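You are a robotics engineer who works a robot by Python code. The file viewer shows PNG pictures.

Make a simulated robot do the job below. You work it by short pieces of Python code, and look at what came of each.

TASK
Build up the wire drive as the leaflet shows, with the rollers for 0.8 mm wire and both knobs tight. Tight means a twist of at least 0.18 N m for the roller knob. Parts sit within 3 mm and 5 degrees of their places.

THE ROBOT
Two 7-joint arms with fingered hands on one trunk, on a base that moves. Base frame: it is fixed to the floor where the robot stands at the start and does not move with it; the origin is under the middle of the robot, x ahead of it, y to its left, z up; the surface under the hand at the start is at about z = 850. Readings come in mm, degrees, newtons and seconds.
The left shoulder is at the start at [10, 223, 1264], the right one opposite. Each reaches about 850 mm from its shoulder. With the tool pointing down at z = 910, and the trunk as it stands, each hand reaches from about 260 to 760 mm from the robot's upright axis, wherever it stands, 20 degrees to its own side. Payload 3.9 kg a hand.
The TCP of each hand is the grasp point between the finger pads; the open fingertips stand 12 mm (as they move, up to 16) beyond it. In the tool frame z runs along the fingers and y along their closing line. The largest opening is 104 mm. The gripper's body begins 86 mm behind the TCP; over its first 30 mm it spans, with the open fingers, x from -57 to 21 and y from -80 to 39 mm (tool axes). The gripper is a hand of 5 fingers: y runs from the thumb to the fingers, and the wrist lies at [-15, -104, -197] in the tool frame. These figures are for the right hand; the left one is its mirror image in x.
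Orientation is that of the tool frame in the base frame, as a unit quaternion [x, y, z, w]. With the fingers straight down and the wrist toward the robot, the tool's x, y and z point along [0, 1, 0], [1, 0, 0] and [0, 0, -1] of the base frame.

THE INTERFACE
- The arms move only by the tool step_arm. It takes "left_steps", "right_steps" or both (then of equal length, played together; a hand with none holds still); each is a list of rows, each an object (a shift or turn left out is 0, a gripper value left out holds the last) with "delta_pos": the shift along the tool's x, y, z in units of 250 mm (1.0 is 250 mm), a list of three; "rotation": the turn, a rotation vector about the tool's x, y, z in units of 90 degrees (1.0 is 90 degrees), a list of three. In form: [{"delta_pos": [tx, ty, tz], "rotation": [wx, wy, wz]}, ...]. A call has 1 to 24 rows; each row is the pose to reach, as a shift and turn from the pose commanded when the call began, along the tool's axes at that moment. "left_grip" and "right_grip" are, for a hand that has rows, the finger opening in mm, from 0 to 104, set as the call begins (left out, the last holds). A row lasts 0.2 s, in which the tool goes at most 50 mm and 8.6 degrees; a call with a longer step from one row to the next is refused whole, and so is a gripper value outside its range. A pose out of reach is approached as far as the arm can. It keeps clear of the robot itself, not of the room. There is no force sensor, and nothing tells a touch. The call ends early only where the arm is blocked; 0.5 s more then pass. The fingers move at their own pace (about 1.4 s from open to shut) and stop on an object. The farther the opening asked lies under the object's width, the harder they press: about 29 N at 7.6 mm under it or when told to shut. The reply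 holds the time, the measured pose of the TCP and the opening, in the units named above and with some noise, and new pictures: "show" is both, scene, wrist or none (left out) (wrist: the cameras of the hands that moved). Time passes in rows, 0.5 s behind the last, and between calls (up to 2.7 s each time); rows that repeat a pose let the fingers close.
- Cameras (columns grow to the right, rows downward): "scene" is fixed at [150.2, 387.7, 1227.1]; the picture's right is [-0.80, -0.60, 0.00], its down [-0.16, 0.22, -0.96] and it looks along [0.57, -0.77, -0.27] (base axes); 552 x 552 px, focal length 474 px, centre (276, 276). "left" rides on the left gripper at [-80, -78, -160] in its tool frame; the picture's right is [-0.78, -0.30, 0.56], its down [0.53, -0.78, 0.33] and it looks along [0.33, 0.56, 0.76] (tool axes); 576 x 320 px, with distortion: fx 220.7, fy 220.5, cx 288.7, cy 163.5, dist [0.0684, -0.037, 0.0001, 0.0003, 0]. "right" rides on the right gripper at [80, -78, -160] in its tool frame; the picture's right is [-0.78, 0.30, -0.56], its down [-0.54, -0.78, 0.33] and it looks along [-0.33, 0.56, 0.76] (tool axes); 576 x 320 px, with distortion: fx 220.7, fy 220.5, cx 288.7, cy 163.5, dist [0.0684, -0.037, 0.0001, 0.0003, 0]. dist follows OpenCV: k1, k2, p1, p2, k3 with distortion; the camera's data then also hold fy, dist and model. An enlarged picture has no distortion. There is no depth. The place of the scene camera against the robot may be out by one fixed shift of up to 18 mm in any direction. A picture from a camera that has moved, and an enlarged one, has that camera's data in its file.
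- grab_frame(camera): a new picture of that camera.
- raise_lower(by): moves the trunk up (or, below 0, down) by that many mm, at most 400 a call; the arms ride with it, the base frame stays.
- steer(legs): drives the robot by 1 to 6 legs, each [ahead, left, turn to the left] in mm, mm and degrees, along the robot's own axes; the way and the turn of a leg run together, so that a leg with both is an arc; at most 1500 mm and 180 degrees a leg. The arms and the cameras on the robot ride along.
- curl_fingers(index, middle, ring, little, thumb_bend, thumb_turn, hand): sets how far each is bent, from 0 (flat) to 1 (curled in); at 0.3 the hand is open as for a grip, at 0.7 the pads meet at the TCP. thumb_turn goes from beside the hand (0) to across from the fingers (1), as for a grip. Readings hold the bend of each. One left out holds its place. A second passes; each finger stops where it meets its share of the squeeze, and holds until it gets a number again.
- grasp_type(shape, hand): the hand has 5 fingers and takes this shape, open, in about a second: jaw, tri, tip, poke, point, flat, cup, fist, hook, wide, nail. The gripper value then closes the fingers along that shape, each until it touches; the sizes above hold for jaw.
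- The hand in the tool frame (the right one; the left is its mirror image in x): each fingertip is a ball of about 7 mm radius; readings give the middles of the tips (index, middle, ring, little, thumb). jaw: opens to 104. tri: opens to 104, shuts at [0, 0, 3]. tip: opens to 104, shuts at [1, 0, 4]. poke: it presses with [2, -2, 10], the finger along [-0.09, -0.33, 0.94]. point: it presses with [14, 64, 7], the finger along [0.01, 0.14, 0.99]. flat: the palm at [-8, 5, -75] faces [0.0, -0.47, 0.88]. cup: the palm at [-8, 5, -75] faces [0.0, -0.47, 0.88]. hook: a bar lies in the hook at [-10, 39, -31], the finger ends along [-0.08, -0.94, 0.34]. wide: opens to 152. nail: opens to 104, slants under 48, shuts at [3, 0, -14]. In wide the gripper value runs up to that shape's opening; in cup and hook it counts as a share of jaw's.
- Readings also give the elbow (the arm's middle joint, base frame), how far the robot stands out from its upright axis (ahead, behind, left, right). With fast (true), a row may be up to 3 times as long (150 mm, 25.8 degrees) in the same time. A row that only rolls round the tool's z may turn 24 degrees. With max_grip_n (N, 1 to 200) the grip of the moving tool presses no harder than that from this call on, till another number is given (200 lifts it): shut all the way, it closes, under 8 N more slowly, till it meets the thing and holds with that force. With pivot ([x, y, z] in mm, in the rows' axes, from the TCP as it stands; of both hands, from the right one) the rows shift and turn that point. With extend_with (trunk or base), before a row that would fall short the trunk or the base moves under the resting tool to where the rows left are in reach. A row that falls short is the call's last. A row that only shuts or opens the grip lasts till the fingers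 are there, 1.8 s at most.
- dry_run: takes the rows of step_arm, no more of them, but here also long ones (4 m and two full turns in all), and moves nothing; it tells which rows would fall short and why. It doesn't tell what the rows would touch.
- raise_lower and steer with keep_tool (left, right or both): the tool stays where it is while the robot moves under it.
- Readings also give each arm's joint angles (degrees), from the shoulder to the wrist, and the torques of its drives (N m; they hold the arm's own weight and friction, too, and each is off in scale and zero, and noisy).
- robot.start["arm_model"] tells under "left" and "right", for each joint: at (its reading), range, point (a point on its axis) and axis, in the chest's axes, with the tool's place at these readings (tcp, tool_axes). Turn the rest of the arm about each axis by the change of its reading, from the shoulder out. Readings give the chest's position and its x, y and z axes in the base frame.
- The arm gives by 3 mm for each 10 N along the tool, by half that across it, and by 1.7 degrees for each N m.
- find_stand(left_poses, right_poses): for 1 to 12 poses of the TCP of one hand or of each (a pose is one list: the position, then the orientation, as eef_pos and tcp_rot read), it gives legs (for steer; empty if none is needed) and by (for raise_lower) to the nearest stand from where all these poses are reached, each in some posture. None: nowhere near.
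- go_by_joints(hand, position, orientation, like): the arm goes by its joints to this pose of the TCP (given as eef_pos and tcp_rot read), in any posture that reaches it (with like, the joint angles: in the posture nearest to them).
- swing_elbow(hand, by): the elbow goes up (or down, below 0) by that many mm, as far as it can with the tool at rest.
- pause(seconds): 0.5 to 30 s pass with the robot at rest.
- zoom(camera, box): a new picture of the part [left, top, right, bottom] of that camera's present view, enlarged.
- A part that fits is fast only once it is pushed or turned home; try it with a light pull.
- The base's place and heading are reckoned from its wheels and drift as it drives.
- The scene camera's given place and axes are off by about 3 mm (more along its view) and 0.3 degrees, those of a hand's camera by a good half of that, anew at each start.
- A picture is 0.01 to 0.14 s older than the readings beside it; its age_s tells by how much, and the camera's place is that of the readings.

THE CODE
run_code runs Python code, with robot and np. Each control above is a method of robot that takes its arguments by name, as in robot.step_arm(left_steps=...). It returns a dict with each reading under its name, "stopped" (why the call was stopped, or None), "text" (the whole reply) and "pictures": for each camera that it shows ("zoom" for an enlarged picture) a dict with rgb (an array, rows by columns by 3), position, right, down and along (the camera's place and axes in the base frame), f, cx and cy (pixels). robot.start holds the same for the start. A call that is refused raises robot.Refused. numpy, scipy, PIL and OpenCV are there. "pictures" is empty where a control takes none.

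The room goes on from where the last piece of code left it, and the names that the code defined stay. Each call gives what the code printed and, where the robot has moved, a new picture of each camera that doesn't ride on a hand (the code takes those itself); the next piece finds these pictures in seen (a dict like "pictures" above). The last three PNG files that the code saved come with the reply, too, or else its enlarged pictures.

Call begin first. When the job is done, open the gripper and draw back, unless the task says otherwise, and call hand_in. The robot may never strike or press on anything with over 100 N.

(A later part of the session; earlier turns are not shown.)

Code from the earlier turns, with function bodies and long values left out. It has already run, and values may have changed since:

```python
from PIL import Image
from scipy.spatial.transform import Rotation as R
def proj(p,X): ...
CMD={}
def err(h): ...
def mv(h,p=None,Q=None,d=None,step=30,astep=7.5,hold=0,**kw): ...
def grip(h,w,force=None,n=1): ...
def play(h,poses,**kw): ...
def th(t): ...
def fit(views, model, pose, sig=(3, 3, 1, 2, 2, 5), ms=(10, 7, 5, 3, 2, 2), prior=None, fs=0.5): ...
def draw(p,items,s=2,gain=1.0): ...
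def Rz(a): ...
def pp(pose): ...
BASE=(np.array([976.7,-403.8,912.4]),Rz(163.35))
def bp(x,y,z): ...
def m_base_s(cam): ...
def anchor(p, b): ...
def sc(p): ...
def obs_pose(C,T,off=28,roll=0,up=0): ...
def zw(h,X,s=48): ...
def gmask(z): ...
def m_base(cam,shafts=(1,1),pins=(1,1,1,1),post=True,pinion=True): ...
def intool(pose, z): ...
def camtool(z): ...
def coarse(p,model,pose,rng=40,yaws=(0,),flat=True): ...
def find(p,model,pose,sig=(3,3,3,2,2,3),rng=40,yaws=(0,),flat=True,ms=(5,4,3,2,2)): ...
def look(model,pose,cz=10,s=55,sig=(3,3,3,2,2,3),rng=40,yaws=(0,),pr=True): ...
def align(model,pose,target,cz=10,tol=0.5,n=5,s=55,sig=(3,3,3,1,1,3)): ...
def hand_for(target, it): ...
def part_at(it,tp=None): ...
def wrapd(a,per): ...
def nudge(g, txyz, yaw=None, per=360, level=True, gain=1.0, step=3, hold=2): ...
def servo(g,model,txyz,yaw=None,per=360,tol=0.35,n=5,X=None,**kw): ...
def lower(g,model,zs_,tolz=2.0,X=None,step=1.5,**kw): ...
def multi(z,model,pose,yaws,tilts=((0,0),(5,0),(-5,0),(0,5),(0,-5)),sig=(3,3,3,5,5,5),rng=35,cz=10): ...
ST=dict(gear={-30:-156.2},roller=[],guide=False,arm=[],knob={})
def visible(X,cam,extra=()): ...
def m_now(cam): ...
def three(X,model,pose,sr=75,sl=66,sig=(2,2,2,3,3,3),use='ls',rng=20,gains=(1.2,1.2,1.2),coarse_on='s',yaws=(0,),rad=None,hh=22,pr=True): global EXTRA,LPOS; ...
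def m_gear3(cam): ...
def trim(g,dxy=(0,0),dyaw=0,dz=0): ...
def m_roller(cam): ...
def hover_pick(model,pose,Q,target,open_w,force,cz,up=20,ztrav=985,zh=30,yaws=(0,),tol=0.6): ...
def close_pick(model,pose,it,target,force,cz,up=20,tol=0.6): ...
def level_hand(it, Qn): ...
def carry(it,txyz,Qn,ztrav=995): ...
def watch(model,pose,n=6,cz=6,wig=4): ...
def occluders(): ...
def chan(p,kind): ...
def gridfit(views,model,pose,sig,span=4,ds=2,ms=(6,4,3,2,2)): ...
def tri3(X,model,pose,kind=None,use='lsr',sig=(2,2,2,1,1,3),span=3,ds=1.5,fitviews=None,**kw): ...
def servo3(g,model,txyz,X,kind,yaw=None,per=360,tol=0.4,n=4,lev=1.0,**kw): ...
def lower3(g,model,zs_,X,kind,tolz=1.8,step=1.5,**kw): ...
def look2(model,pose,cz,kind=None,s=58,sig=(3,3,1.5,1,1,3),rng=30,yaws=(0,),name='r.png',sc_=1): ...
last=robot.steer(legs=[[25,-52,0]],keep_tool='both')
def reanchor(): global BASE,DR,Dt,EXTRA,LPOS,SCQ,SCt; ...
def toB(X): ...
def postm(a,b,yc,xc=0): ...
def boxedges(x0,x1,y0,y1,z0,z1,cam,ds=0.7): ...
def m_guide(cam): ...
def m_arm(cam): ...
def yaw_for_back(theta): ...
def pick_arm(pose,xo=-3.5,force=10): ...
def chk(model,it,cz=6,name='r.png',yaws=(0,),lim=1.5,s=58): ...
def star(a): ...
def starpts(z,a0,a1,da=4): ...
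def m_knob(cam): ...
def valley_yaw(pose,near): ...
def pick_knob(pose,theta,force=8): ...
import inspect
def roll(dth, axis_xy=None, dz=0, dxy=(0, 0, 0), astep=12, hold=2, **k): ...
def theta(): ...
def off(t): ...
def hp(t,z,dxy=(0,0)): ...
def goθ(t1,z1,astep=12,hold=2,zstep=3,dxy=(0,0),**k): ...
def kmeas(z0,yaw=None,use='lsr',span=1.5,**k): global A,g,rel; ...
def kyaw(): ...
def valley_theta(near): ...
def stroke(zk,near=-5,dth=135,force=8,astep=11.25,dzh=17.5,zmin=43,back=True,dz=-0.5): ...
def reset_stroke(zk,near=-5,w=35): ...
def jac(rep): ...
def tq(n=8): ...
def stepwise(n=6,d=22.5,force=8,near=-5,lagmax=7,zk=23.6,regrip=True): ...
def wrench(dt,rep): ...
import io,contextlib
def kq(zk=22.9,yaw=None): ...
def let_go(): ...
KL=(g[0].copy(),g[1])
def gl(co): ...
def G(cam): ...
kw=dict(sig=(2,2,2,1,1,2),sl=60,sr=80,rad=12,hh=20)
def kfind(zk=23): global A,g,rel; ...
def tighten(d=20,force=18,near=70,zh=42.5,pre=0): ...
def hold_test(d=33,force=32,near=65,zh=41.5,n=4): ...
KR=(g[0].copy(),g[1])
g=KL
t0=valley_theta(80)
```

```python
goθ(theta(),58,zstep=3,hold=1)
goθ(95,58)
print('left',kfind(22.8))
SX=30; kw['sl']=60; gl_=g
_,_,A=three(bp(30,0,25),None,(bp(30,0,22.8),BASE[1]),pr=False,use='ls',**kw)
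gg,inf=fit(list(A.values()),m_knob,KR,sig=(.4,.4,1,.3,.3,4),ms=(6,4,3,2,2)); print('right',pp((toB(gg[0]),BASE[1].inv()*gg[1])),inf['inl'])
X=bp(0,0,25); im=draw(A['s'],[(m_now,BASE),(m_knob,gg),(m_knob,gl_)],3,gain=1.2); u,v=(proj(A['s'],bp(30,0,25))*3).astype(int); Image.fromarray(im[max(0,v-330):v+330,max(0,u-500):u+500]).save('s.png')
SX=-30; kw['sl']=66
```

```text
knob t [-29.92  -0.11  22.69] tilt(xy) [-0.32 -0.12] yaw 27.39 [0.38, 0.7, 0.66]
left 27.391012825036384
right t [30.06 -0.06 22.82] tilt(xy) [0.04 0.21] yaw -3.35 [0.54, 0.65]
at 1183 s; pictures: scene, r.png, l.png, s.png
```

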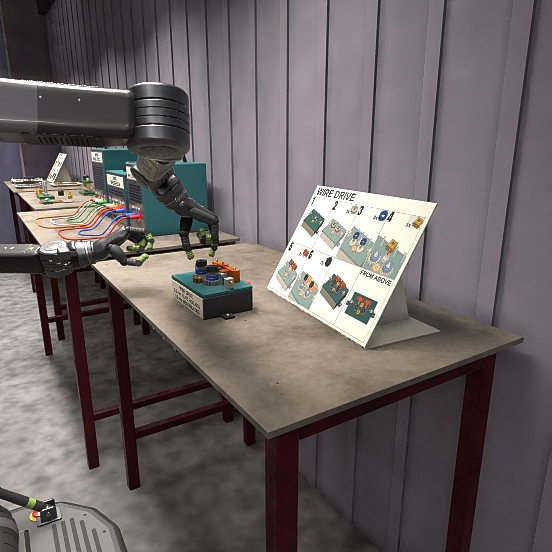

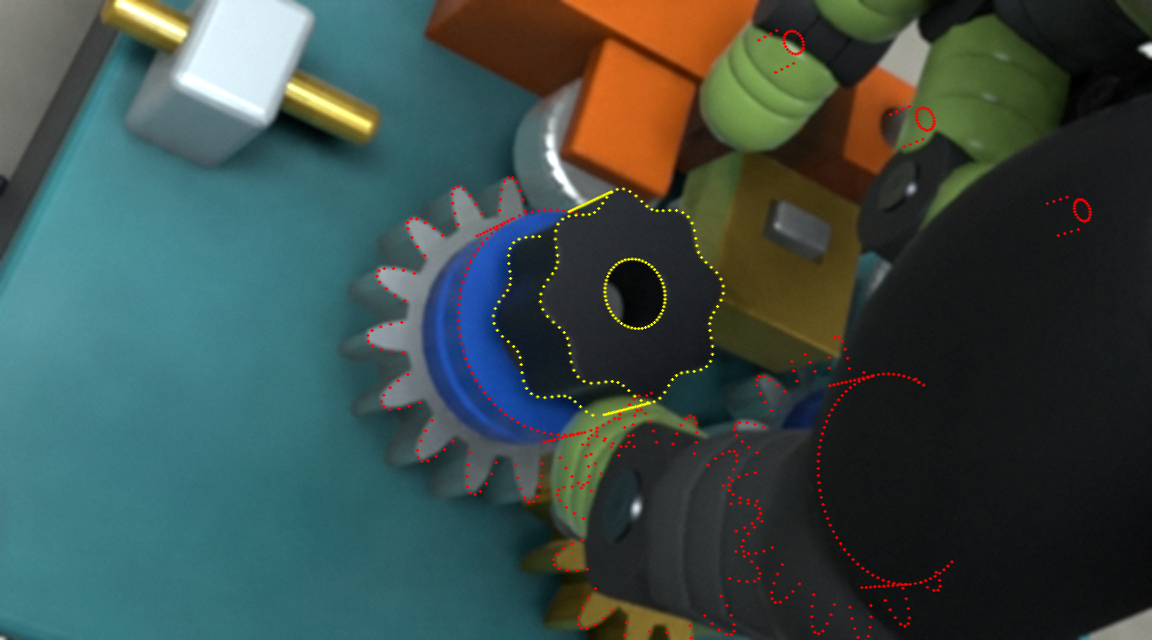

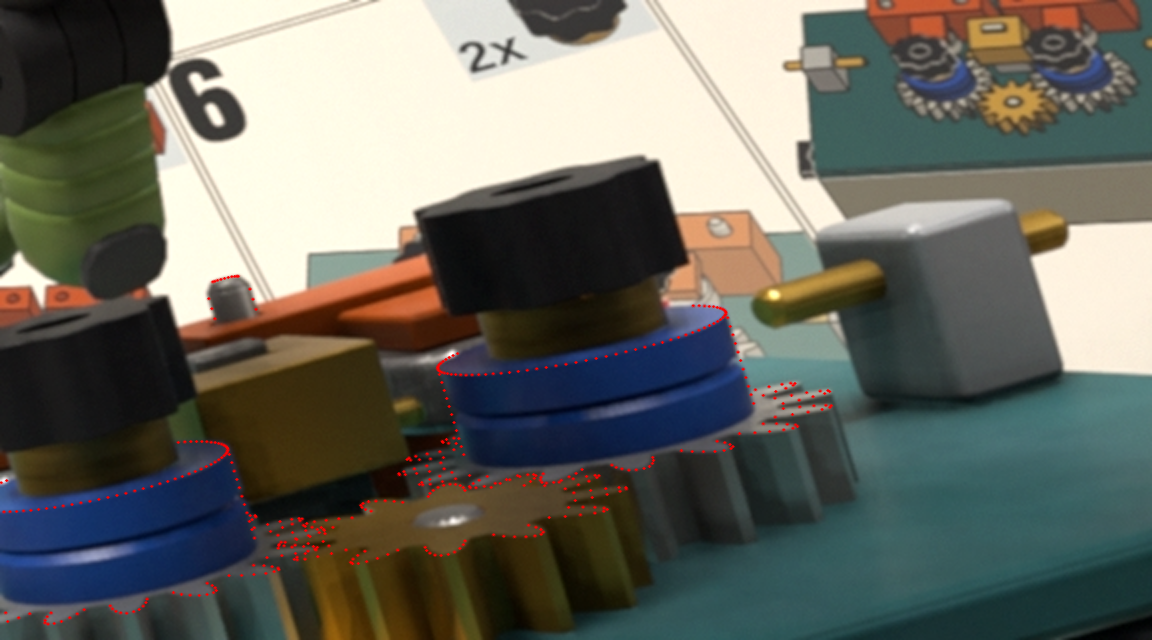

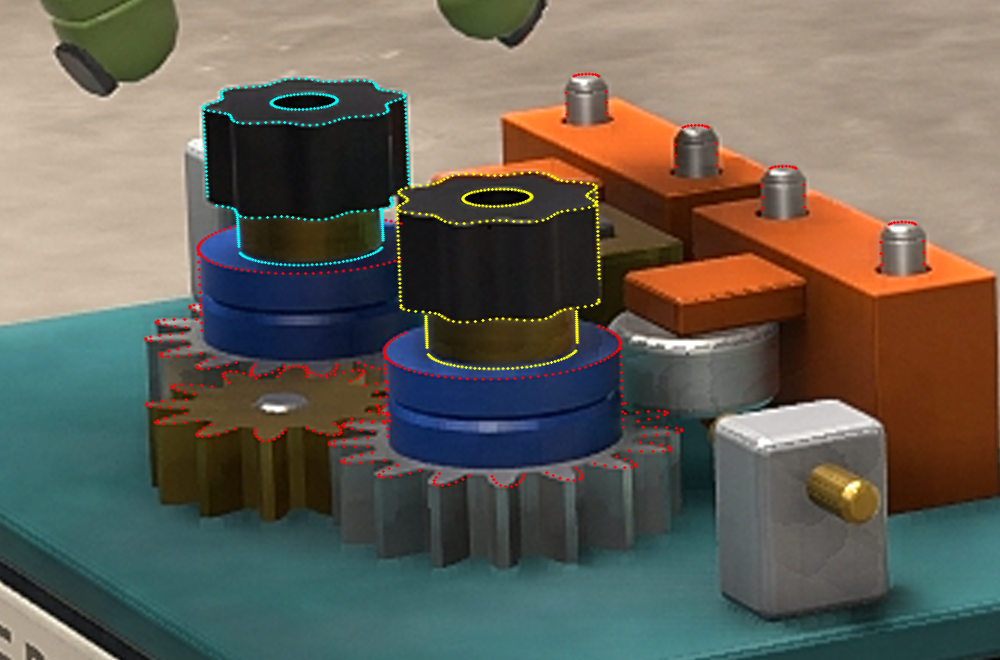

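```python
def tighten2(d=27,force=26,near=45,zh=41,n=5,xo=1.0):
    y0=kyaw(); t0=valley_theta(near)
    goθ(t0,50,astep=12,hold=0); goθ(t0,zh,zstep=3,hold=2)
    z_,gg,it_=look(m_knob,g,14,s=55,sig=(3,3,1,.5,.5,3))
    dx=BASE[1].inv().apply(CMD['right'][1].apply([it_[0][0]-0.1,it_[0][1]+0.3,0]))[:2]*0.7
    goθ(t0,zh,dxy=dx,hold=1)
    grip('right',0,force=force,n=4)
    k=int(np.ceil(d/4)); ps=[]
    for i in range(1,k+1):
        P,Q=hp(t0+d*i/k,zh,dx); ps.append((P+Q.apply([xo*i/k,0,0]),Q))
    play('right',ps+[ps[-1]],quiet=True)
    Ms=[]
    for i in range(n):
        r=robot.pause(seconds=0.5); Ms.append(r['right_joint torques']); tp=r['right_fingertips']; print('  ',tp[0],tp[4],r['right_width'])
        if tp[4][1]>-15.3 or tp[4][0]<-8: print('thumb drifting'); break
    ae=err('right')[1][2]
    with contextlib.redirect_stdout(io.StringIO()): yh=kfind(22.8)
    for f in 'lsr': Image.open(f+'.png').save('t'+f+'.png')
    grip('right',35,n=2); m0,s,r=tq(8); Wr=wrench(np.mean(Ms,0)-m0,r)[0]
    print('θ',round(theta(),1),'F',Wr[:3],'twist',round(Wr[5],2),'arm give',round(ae-err('right')[1][2],2))
    y3=kfind(22.8); print('held',round(wrapd(y0-yh,45),1),'total',round(wrapd(y0-y3,45),1))
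    for f in 'lsr': Image.open('t'+f+'.png').save(f+'.png')
g=gl_; rel=(toB(g[0]),BASE[1].inv()*g[1])
tighten2()
```

```text
t [1004.33 -410.66  935.83] tilt(xy) [ 0.49 -0.06] yaw -168.82 [0.8] in tool [ 1.01  0.43 17.37]
grip 0 -> 15.8 [0.63, 0.98, 1.0, 1.0, 0.63, 1.0] [[0.8, 15.8, 4.1], [-9.1, -4.2, -54.7], [-24.7, -6.8, -63.0], [-36.6, -7.7, -68.0], [0.4, -17.0, 2.9]]
   [0.0, 14.6, 3.9] [-3.6, -18.3, 3.7] 14.2
   [0.0, 14.6, 3.9] [-3.2, -18.3, 3.1] 13.9
   [0.0, 14.6, 3.9] [-1.6, -18.0, 3.3] 14.2
   [0.0, 14.6, 3.9] [-1.4, -19.0, 2.5] 14.2
   [0.0, 14.6, 3.9] [-1.4, -19.0, 2.5] 14.2
grip 35 -> 34.4 [0.55, 0.93, 0.95, 0.96, 0.57, 1.0] [[0.5, 24.5, 3.7], [-8.0, -3.5, -48.3], [-25.4, -6.9, -54.0], [-35.9, -8.3, -62.3], [0.9, -26.3, 3.2]]
θ 65.3 F [1.52 1.31 3.96] twist -0.33 arm give 0.34
knob t [-29.59  -0.29  22.75] tilt(xy) [-0.39 -0.2 ] yaw 21.23 [0.28, 0.5, 0.75]
held 9.3 total 6.2
at 1199 s; pictures: scene, l.png, s.png, r.png
```

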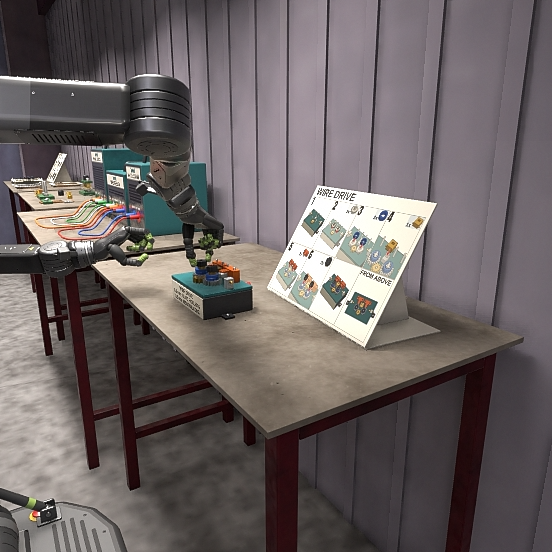

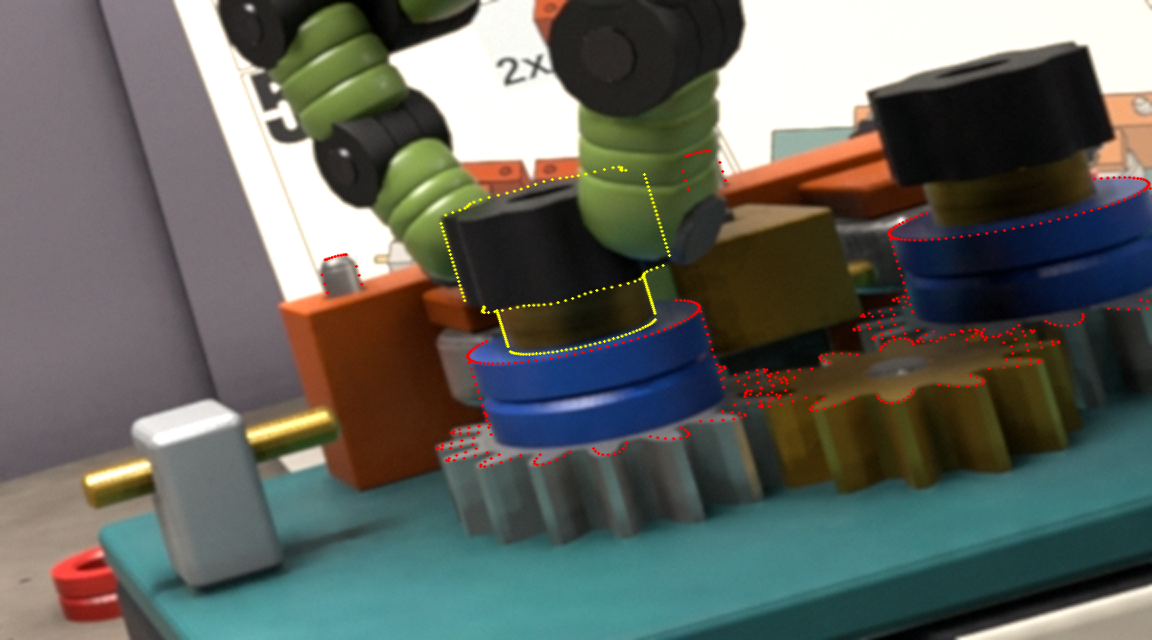

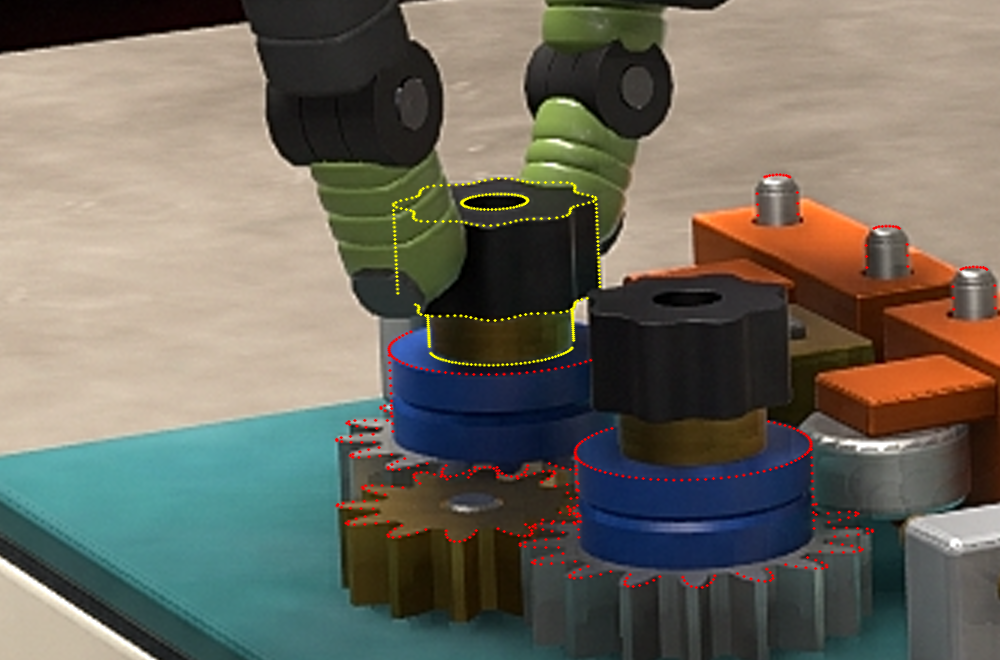

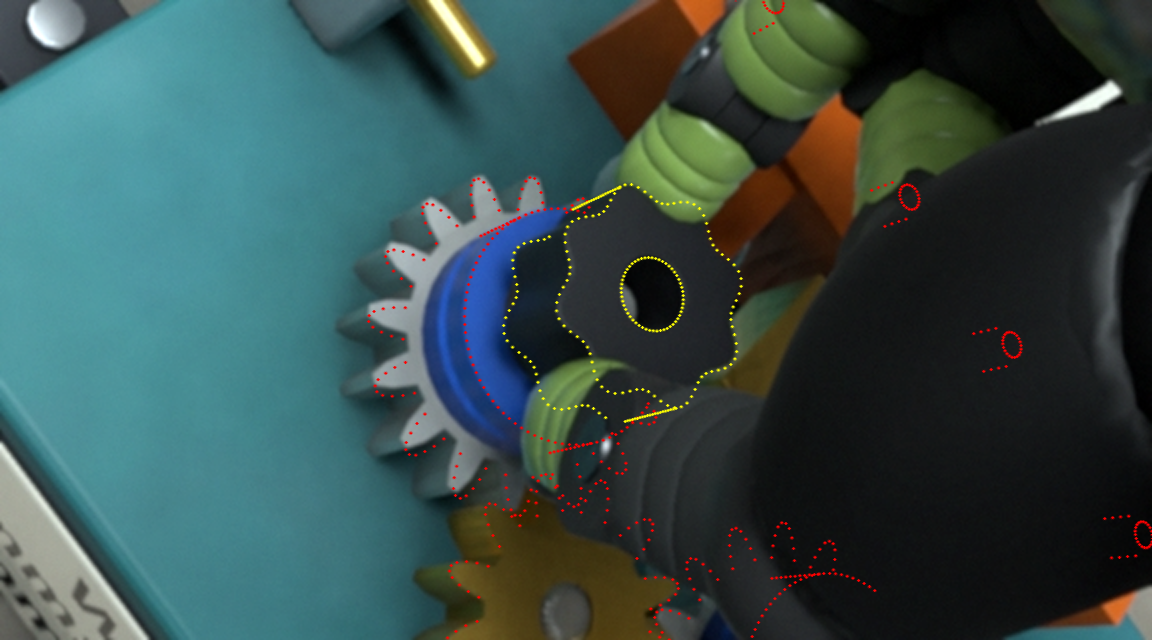

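```python
tighten2(d=26,force=26,near=45,n=4,xo=0.5)
```

```text
t [1004.04 -410.69  936.08] tilt(xy) [ 0.54 -0.13] yaw -176.25 [0.81] in tool [ 0.09 -1.32 17.94]
grip 0 -> 16.1 [0.63, 1.0, 1.0, 1.0, 0.63, 1.0] [[0.9, 16.4, 3.8], [-9.0, -3.9, -57.9], [-25.0, -5.6, -64.0], [-36.3, -6.7, -70.0], [-0.1, -17.2, 3.2]]
   [2.0, 15.5, 4.3] [-6.3, -15.5, 1.5] 15.9
   [2.2, 15.6, 4.5] [-4.0, -17.0, 2.5] 15.9
   [1.4, 15.9, 4.0] [-4.0, -17.0, 2.5] 15.8
   [1.4, 15.9, 4.0] [-4.0, -17.0, 2.5] 15.8
grip 35 -> 36.9 [0.56, 0.94, 0.96, 0.97, 0.56, 1.0] [[-0.2, 25.1, 4.1], [-8.6, -2.8, -49.6], [-25.3, -6.1, -56.8], [-35.6, -7.8, -62.3], [-0.2, -26.1, 3.1]]
θ 70.5 F [-1.    1.73  0.69] twist -0.26 arm give 0.23
knob t [-29.94  -0.07  22.68] tilt(xy) [-0.4  -0.02] yaw 18.42 [0.24, 0.57, 0.72]
held 5.0 total 2.8
at 1213 s; pictures: scene, l.png, s.png, r.png
```

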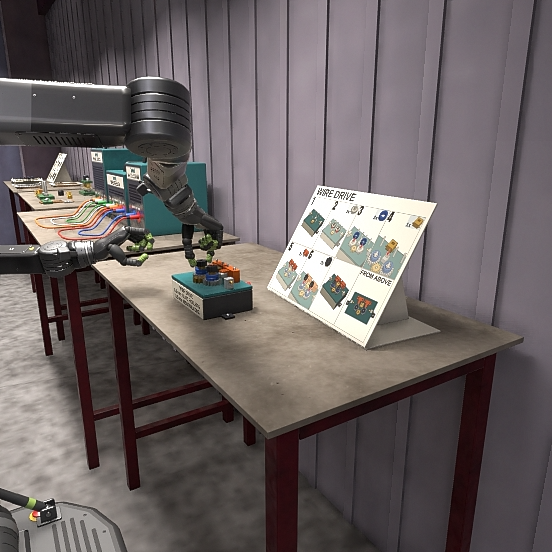

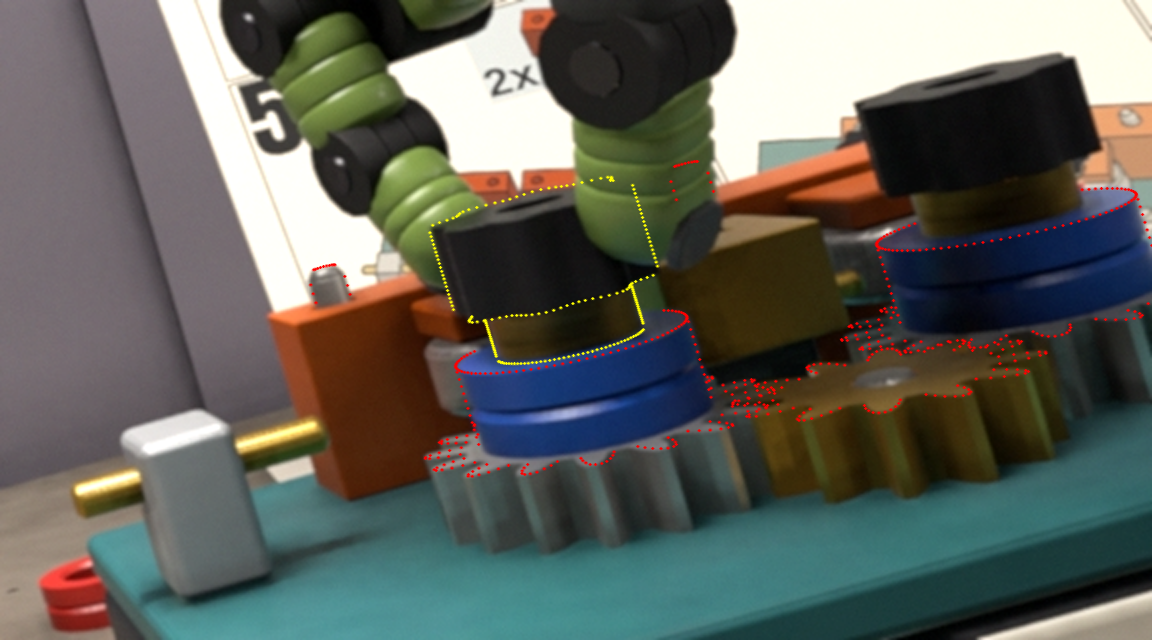

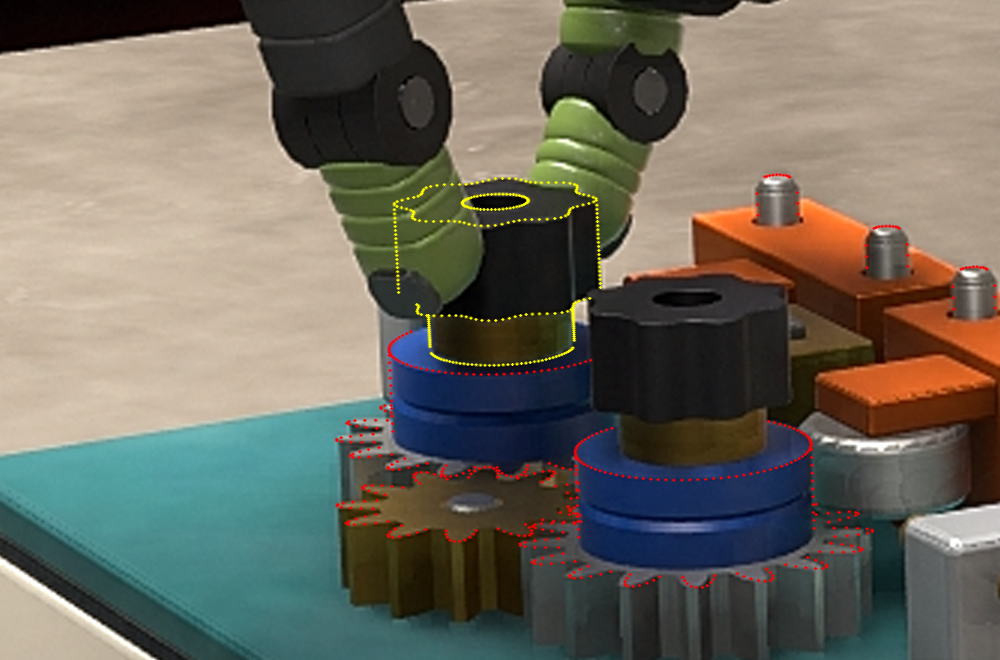

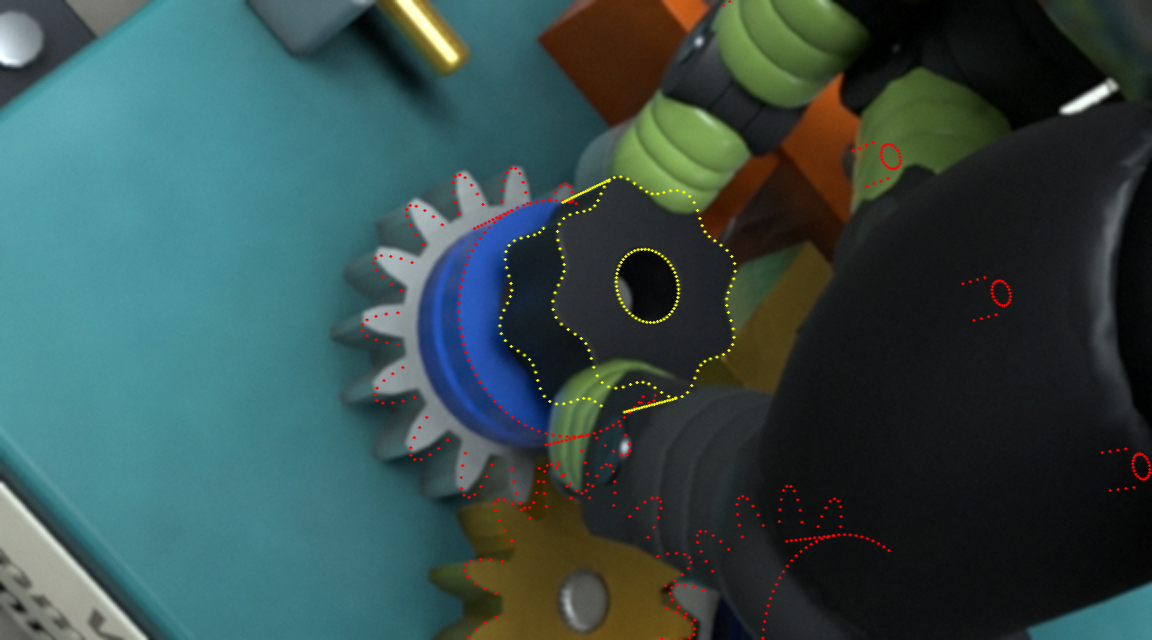

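```python
tighten2(d=32,force=29,near=45,n=5,xo=1.2)
```

```text
t [1004.23 -411.17  935.48] tilt(xy) [ 0.49 -0.03] yaw -178.49 [0.76] in tool [ 0.5  -1.06 18.11]
grip 0 -> 17.1 [0.62, 1.0, 1.0, 1.0, 0.62, 1.0] [[0.2, 16.5, 4.0], [-8.1, -3.3, -57.6], [-24.4, -6.5, -64.7], [-35.8, -7.1, -69.5], [1.3, -17.1, 1.9]]
   [2.3, 15.1, 4.7] [-5.1, -16.9, 2.0] 15.0
   [0.5, 14.1, 4.1] [1.9, -17.9, 2.6] 15.1
   [0.5, 14.1, 4.1] [2.5, -18.5, 2.8] 15.0
   [0.5, 14.1, 4.1] [2.5, -18.5, 2.8] 15.0
   [0.5, 14.1, 4.1] [2.5, -18.5, 2.8] 15.0
grip 35 -> 36.5 [0.56, 0.93, 0.96, 0.96, 0.56, 1.0] [[0.8, 25.2, 4.3], [-7.8, -4.4, -45.8], [-24.1, -7.4, -57.2], [-36.4, -7.8, -62.2], [-0.5, -26.1, 3.6]]
θ 79.3 F [ 0.63  2.   -0.25] twist -0.32 arm give 0.46
knob t [-29.92  -0.03  22.62] tilt(xy) [-0.42 -0.1 ] yaw 43.35 [0.23, 0.68, 0.71]
held 21.0 total 20.1
at 1229 s; pictures: scene, l.png, s.png, r.png
```

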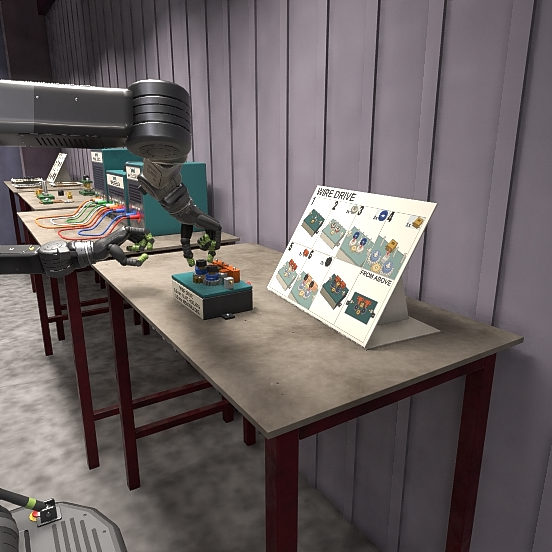

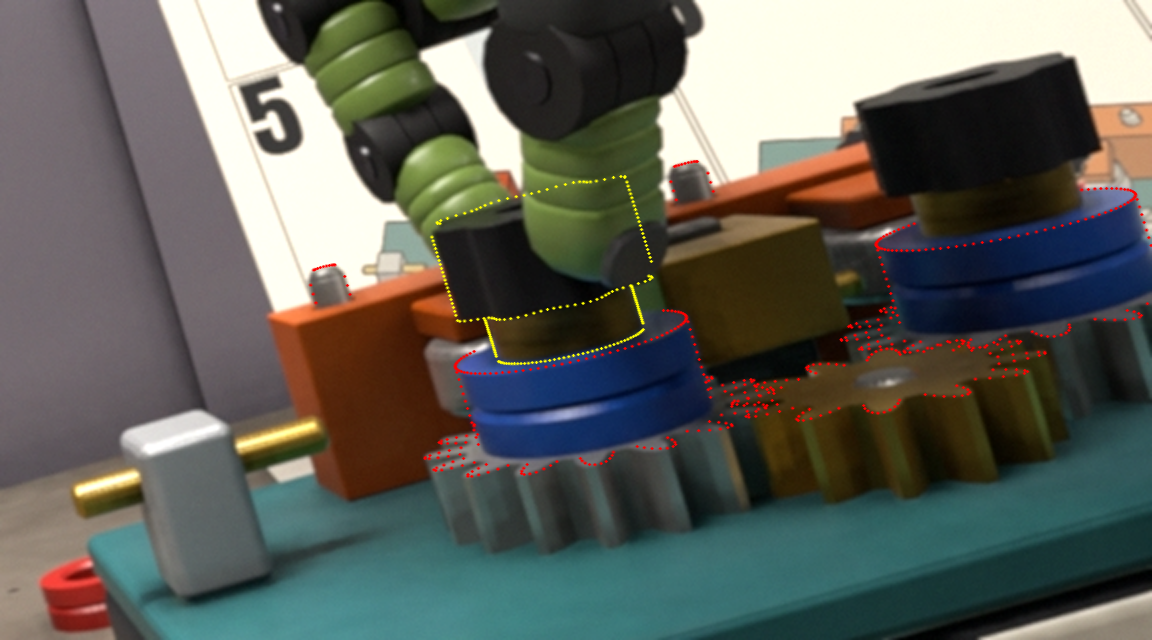

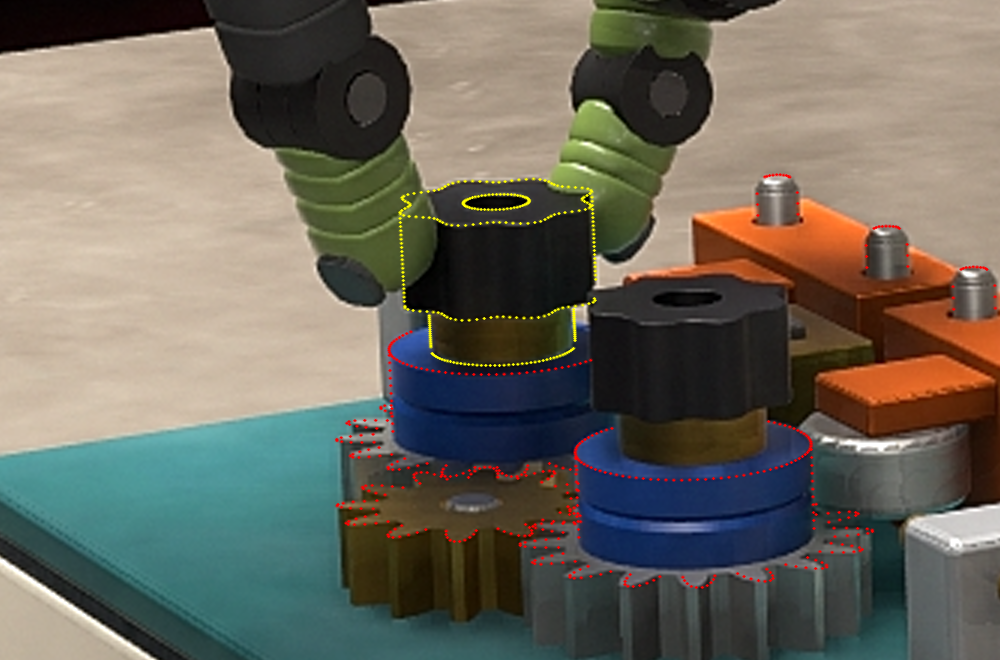

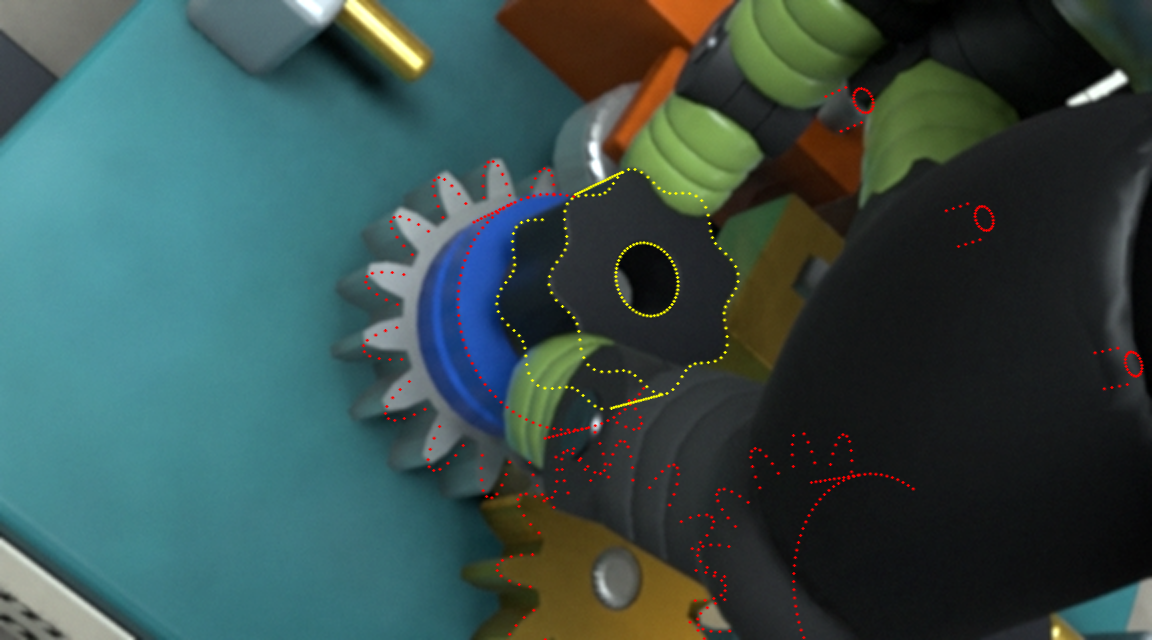

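```python
src=inspect.getsource(tighten2).replace("    y3=kfind(22.8)","    print('per sample',[np.round(wrench(np.array(m)-m0,r)[0],2).tolist() for m in Ms])\n    y3=kfind(22.8)")
exec(src)
KL=(g[0].copy(),g[1])
goθ(theta(),70,zstep=5,hold=1)
SX=30; kw['sl']=60; g=KR; rel=(toB(g[0]),BASE[1].inv()*g[1])
t0=valley_theta(55)
mv('right',hp(t0,70)[0],th(t0),step=10,hold=1); goθ(t0,54,zstep=4)
print(kfind(22.8),valley_theta(55))
tighten2(d=32,force=29,near=55,n=6,xo=1.2)
```

```text
right t 1232.1 pos [ 946.3 -397.2  982.6] yaw -83.5 err [-0.86 -1.82  0.2 ] aerr [-0.01  0.11  0.14] w 36.2
knob t [30.09  0.11 22.82] tilt(xy) [ 0.   -0.27] yaw 43.65 [0.32, 0.68, 0.65]
43.64585445279379 67.0541455472062
   t [ 946.73 -394.63  935.24] tilt(xy) [ 0.68 -0.09] yaw -153.00 [0.82] in tool [ 1.02 -0.37 17.2 ]
grip 0 -> 18.4 [0.63, 0.98, 1.0, 1.0, 0.61, 1.0] [[0.0, 16.3, 2.9], [-7.8, -4.3, -55.5], [-24.3, -7.2, -63.3], [-35.4, -8.0, -68.2], [1.1, -17.8, 1.9]]
   [2.2, 14.6, 4.8] [-6.0, -16.8, 1.5] 16.6
   [2.2, 14.6, 4.8] [-3.7, -16.9, 2.2] 17.3
   [2.2, 14.6, 4.8] [-3.7, -16.9, 2.2] 17.0
   [2.2, 14.6, 4.8] [-3.7, -16.9, 2.2] 17.0
   [2.2, 14.6, 4.8] [-3.7, -16.9, 2.2] 17.0
   [2.2, 14.6, 4.8] [-3.7, -16.9, 2.2] 17.0
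grip 35 -> 36.8 [0.55, 0.93, 0.95, 0.96, 0.56, 1.0] [[-0.5, 25.1, 4.2], [-8.4, -3.7, -46.6], [-24.7, -7.9, -55.8], [-35.9, -9.1, -62.2], [-0.1, -26.1, 3.3]]
θ 99.1 F [-0.19  3.02  0.81] twist -0.34 arm give 0.36
per sample [[-0.79, 3.7, 0.89, -0.09, 0.07, -0.37], [-0.34, 3.24, 1.0, -0.02, -0.08, -0.25], [-0.21, 2.95, 0.97, 0.01, -0.05, -0.33], [0.04, 2.97, 1.05, 0.01, -0.02, -0.35], [0.03, 2.65, 0.58, 0.01, 0.0, -0.36], [0.13, 2.62, 0.35, -0.01, 0.02, -0.39]]
knob t [30.01  0.02 22.81] tilt(xy) [-0.17 -0.17] yaw -1.27 [0.28, 0.7, 0.77]
held 2.3 total -0.1
at 1249 s; pictures: scene, l.png, s.png, r.png
```

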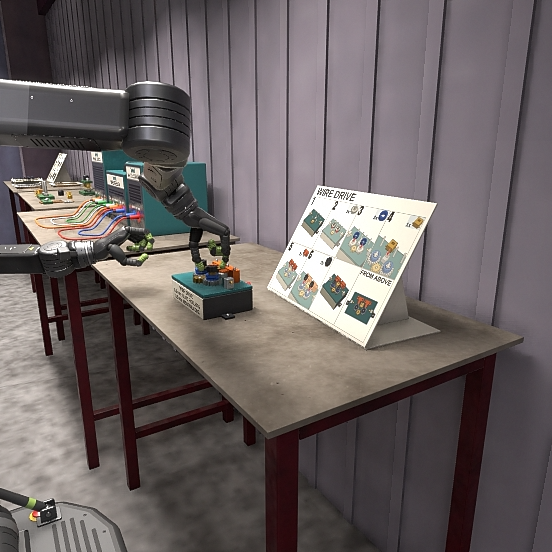

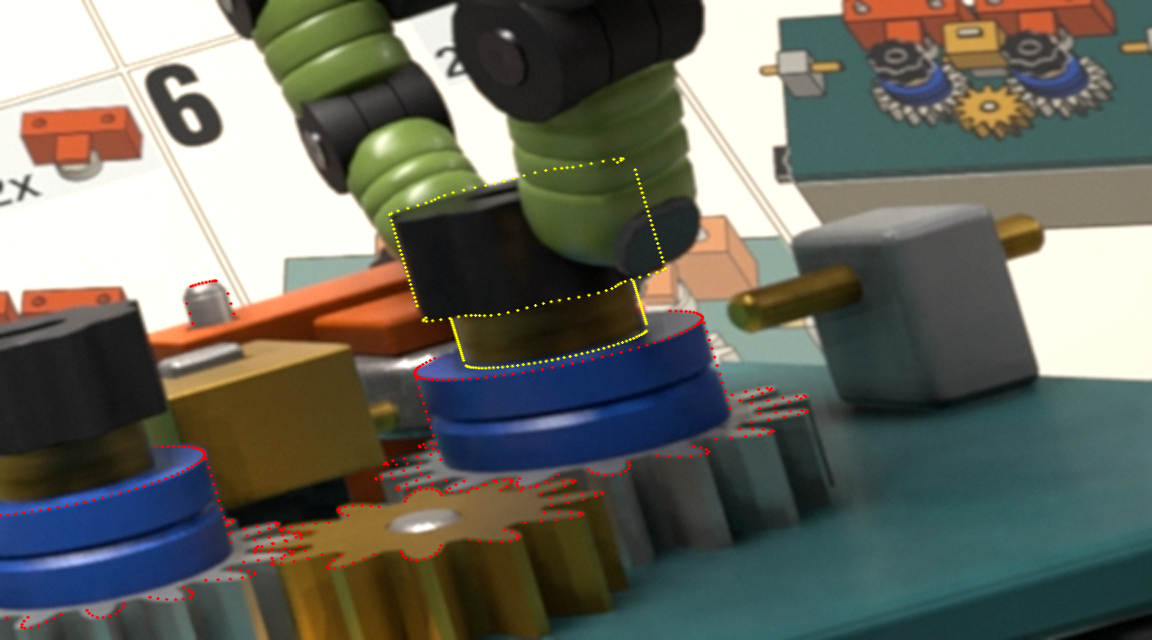

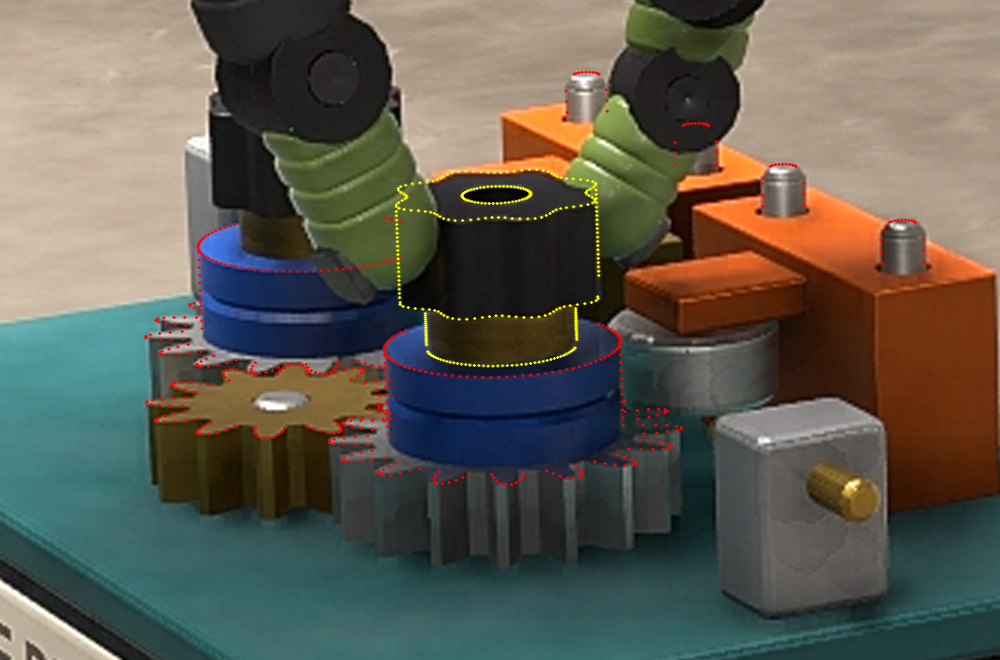

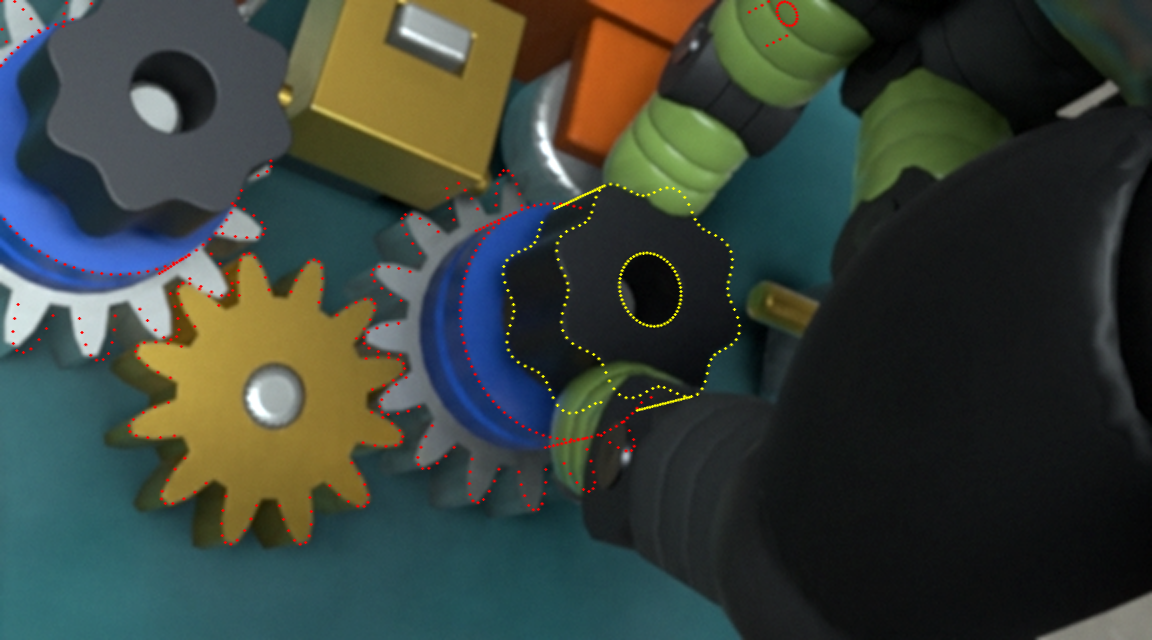

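```python
def tighten3(ds=(14,7,6),force=26,near=65,zh=41,xo=1.0,tilt=-4,wob=0):
    y0=kyaw(); t0=valley_theta(near); T=R.from_euler('x',tilt,degrees=True)
    def pz(t,dx,x=0,Tq=T,z=zh):
        P,Q=hp(t,z,dx); C=P+[0,0,-3.3]
        return (C+Q.apply([x,0,0])+(Q*Tq).apply([0,0,-3.3]),Q*Tq)
    goθ(t0,50,astep=12,hold=0)
    mv('right',*pz(t0,(0,0)),step=3,astep=2,hold=2,quiet=True)
    z_,gg,it_=look(m_knob,g,14,s=55,sig=(3,3,1,.5,.5,3))
    c=it_[0]+it_[1].apply([0,0,15])
    dx=BASE[1].inv().apply(th(t0).apply([c[0]-0.1,c[1]+0.3,0]))[:2]*0.7; print('centre in tool',c,'dx',dx)
    mv('right',*pz(t0,dx),hold=1,quiet=True)
    grip('right',0,force=force,n=4)
    t=t0; Ms=[]; tot=sum(ds)
    for d in ds:
        k=int(np.ceil(d/4)); ps=[pz(t+d*i/k,dx,xo*(t+d*i/k-t0)/tot) for i in range(1,k+1)]; t+=d; x=xo*(t-t0)/tot
        if wob: ps+=[pz(t,dx,x,T*R.from_euler('xy',[wob*np.sin(a),wob*(np.cos(a)-1)/2],degrees=True)) for a in np.radians([90,180,270,360])]
        play('right',ps+[ps[-1]],quiet=True)
        m,s,r=tq(3); Ms.append(m); tp=r['right_fingertips']
        with contextlib.redirect_stdout(io.StringIO()): yh=kfind(22.8)
        print('  hand',round(t-t0,1),'knob',round(wrapd(y0-yh-15,45)+15,1),tp[0],tp[4],r['right_width'],m[4:])
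        if tp[4][1]>-15.3 or tp[4][0]<-7: print('thumb drifting'); break
    for f in 'lsr': Image.open(f+'.png').save('t'+f+'.png')
    grip('right',35,n=2); m0,s,r=tq(8); Wr=wrench(Ms[-1]-m0,r)[0]
    print('θ',round(t,1),'wrench',Wr)
    y3=kfind(22.8); print('total',round(wrapd(y0-y3-15,45)+15,1))
    for f in 'lsr': Image.open('t'+f+'.png').save(f+'.png')
    mv('right',*hp(t,48),step=3,astep=2,quiet=True)
tighten3()
```

```text
Traceback (most recent call last):
  File "code157", line 6, in tighten3
    goθ(t0,50,astep=12,hold=0)
    ~~~^^^^^^^^^^^^^^^^^^^^^^^
  File "code110", line 8, in goθ
    return play('right',ps+[ps[-1]]*hold,quiet=True,**k)
  File "code13", line 5, in play
    ok=_play(h,poses,**kw)
  File "code7", line 32, in play
    last=robot.step_arm(**a)
Refused: row 1 steps farther than a row can; nothing moved
at 1249 s; pictures: scene
```

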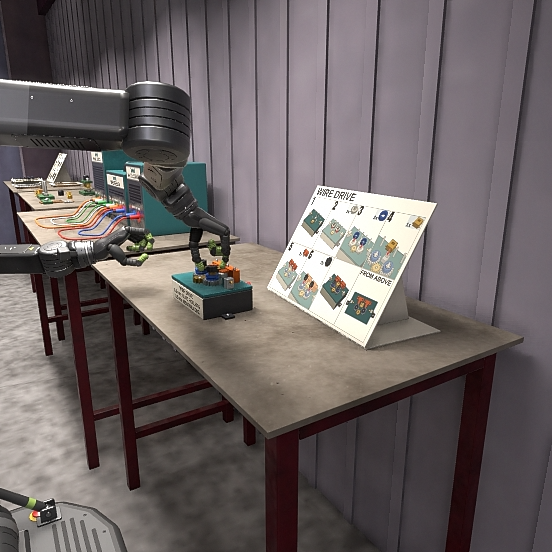

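```python
exec(inspect.getsource(tighten3).replace("astep=12","astep=8"))
tighten3()
```

```text
t [ 947.61 -394.09  934.28] tilt(xy) [ 0.71 -0.02] yaw 161.36 [0.78] in tool [ 1.17 -1.14 17.47]
centre in tool [ 1.36 -0.16  2.5 ] dx [-0.85 -0.25]
grip 0 -> 18.9 [0.63, 1.0, 1.0, 1.0, 0.61, 1.0] [[0.9, 16.3, 3.8], [-9.3, -2.7, -57.9], [-25.2, -5.6, -63.0], [-37.4, -5.3, -70.6], [-0.4, -18.6, 2.8]]
  hand 14.0 knob 0.5 [0.9, 16.3, 3.8] [-2.0, -18.2, 3.0] 18.1 [-0.91 -0.33  0.22]
  hand 21.0 knob 1.5 [0.9, 16.3, 3.8] [-0.7, -17.2, 1.6] 18.1 [-0.71  0.    0.42]
  hand 27.0 knob 0.2 [1.0, 9.2, 2.1] [14.1, 13.0, -11.0] 13.6 [-0.12 -0.4   0.3 ]
thumb drifting
grip 35 -> 37.4 [0.56, 0.93, 0.95, 0.96, 0.56, 1.0] [[-0.4, 25.2, 3.7], [-9.0, -3.9, -46.2], [-25.3, -7.5, -56.0], [-35.4, -8.8, -61.5], [0.5, -25.2, 2.9]]
θ 94.0 wrench [ 1.    4.84  3.73  0.02 -0.01 -0.21]
knob t [30.   -0.04 22.82] tilt(xy) [ 0.02 -0.21] yaw 43.91 [0.26, 0.72, 0.73]
total -0.2
at 1270 s; pictures: scene, l.png, s.png, r.png
```

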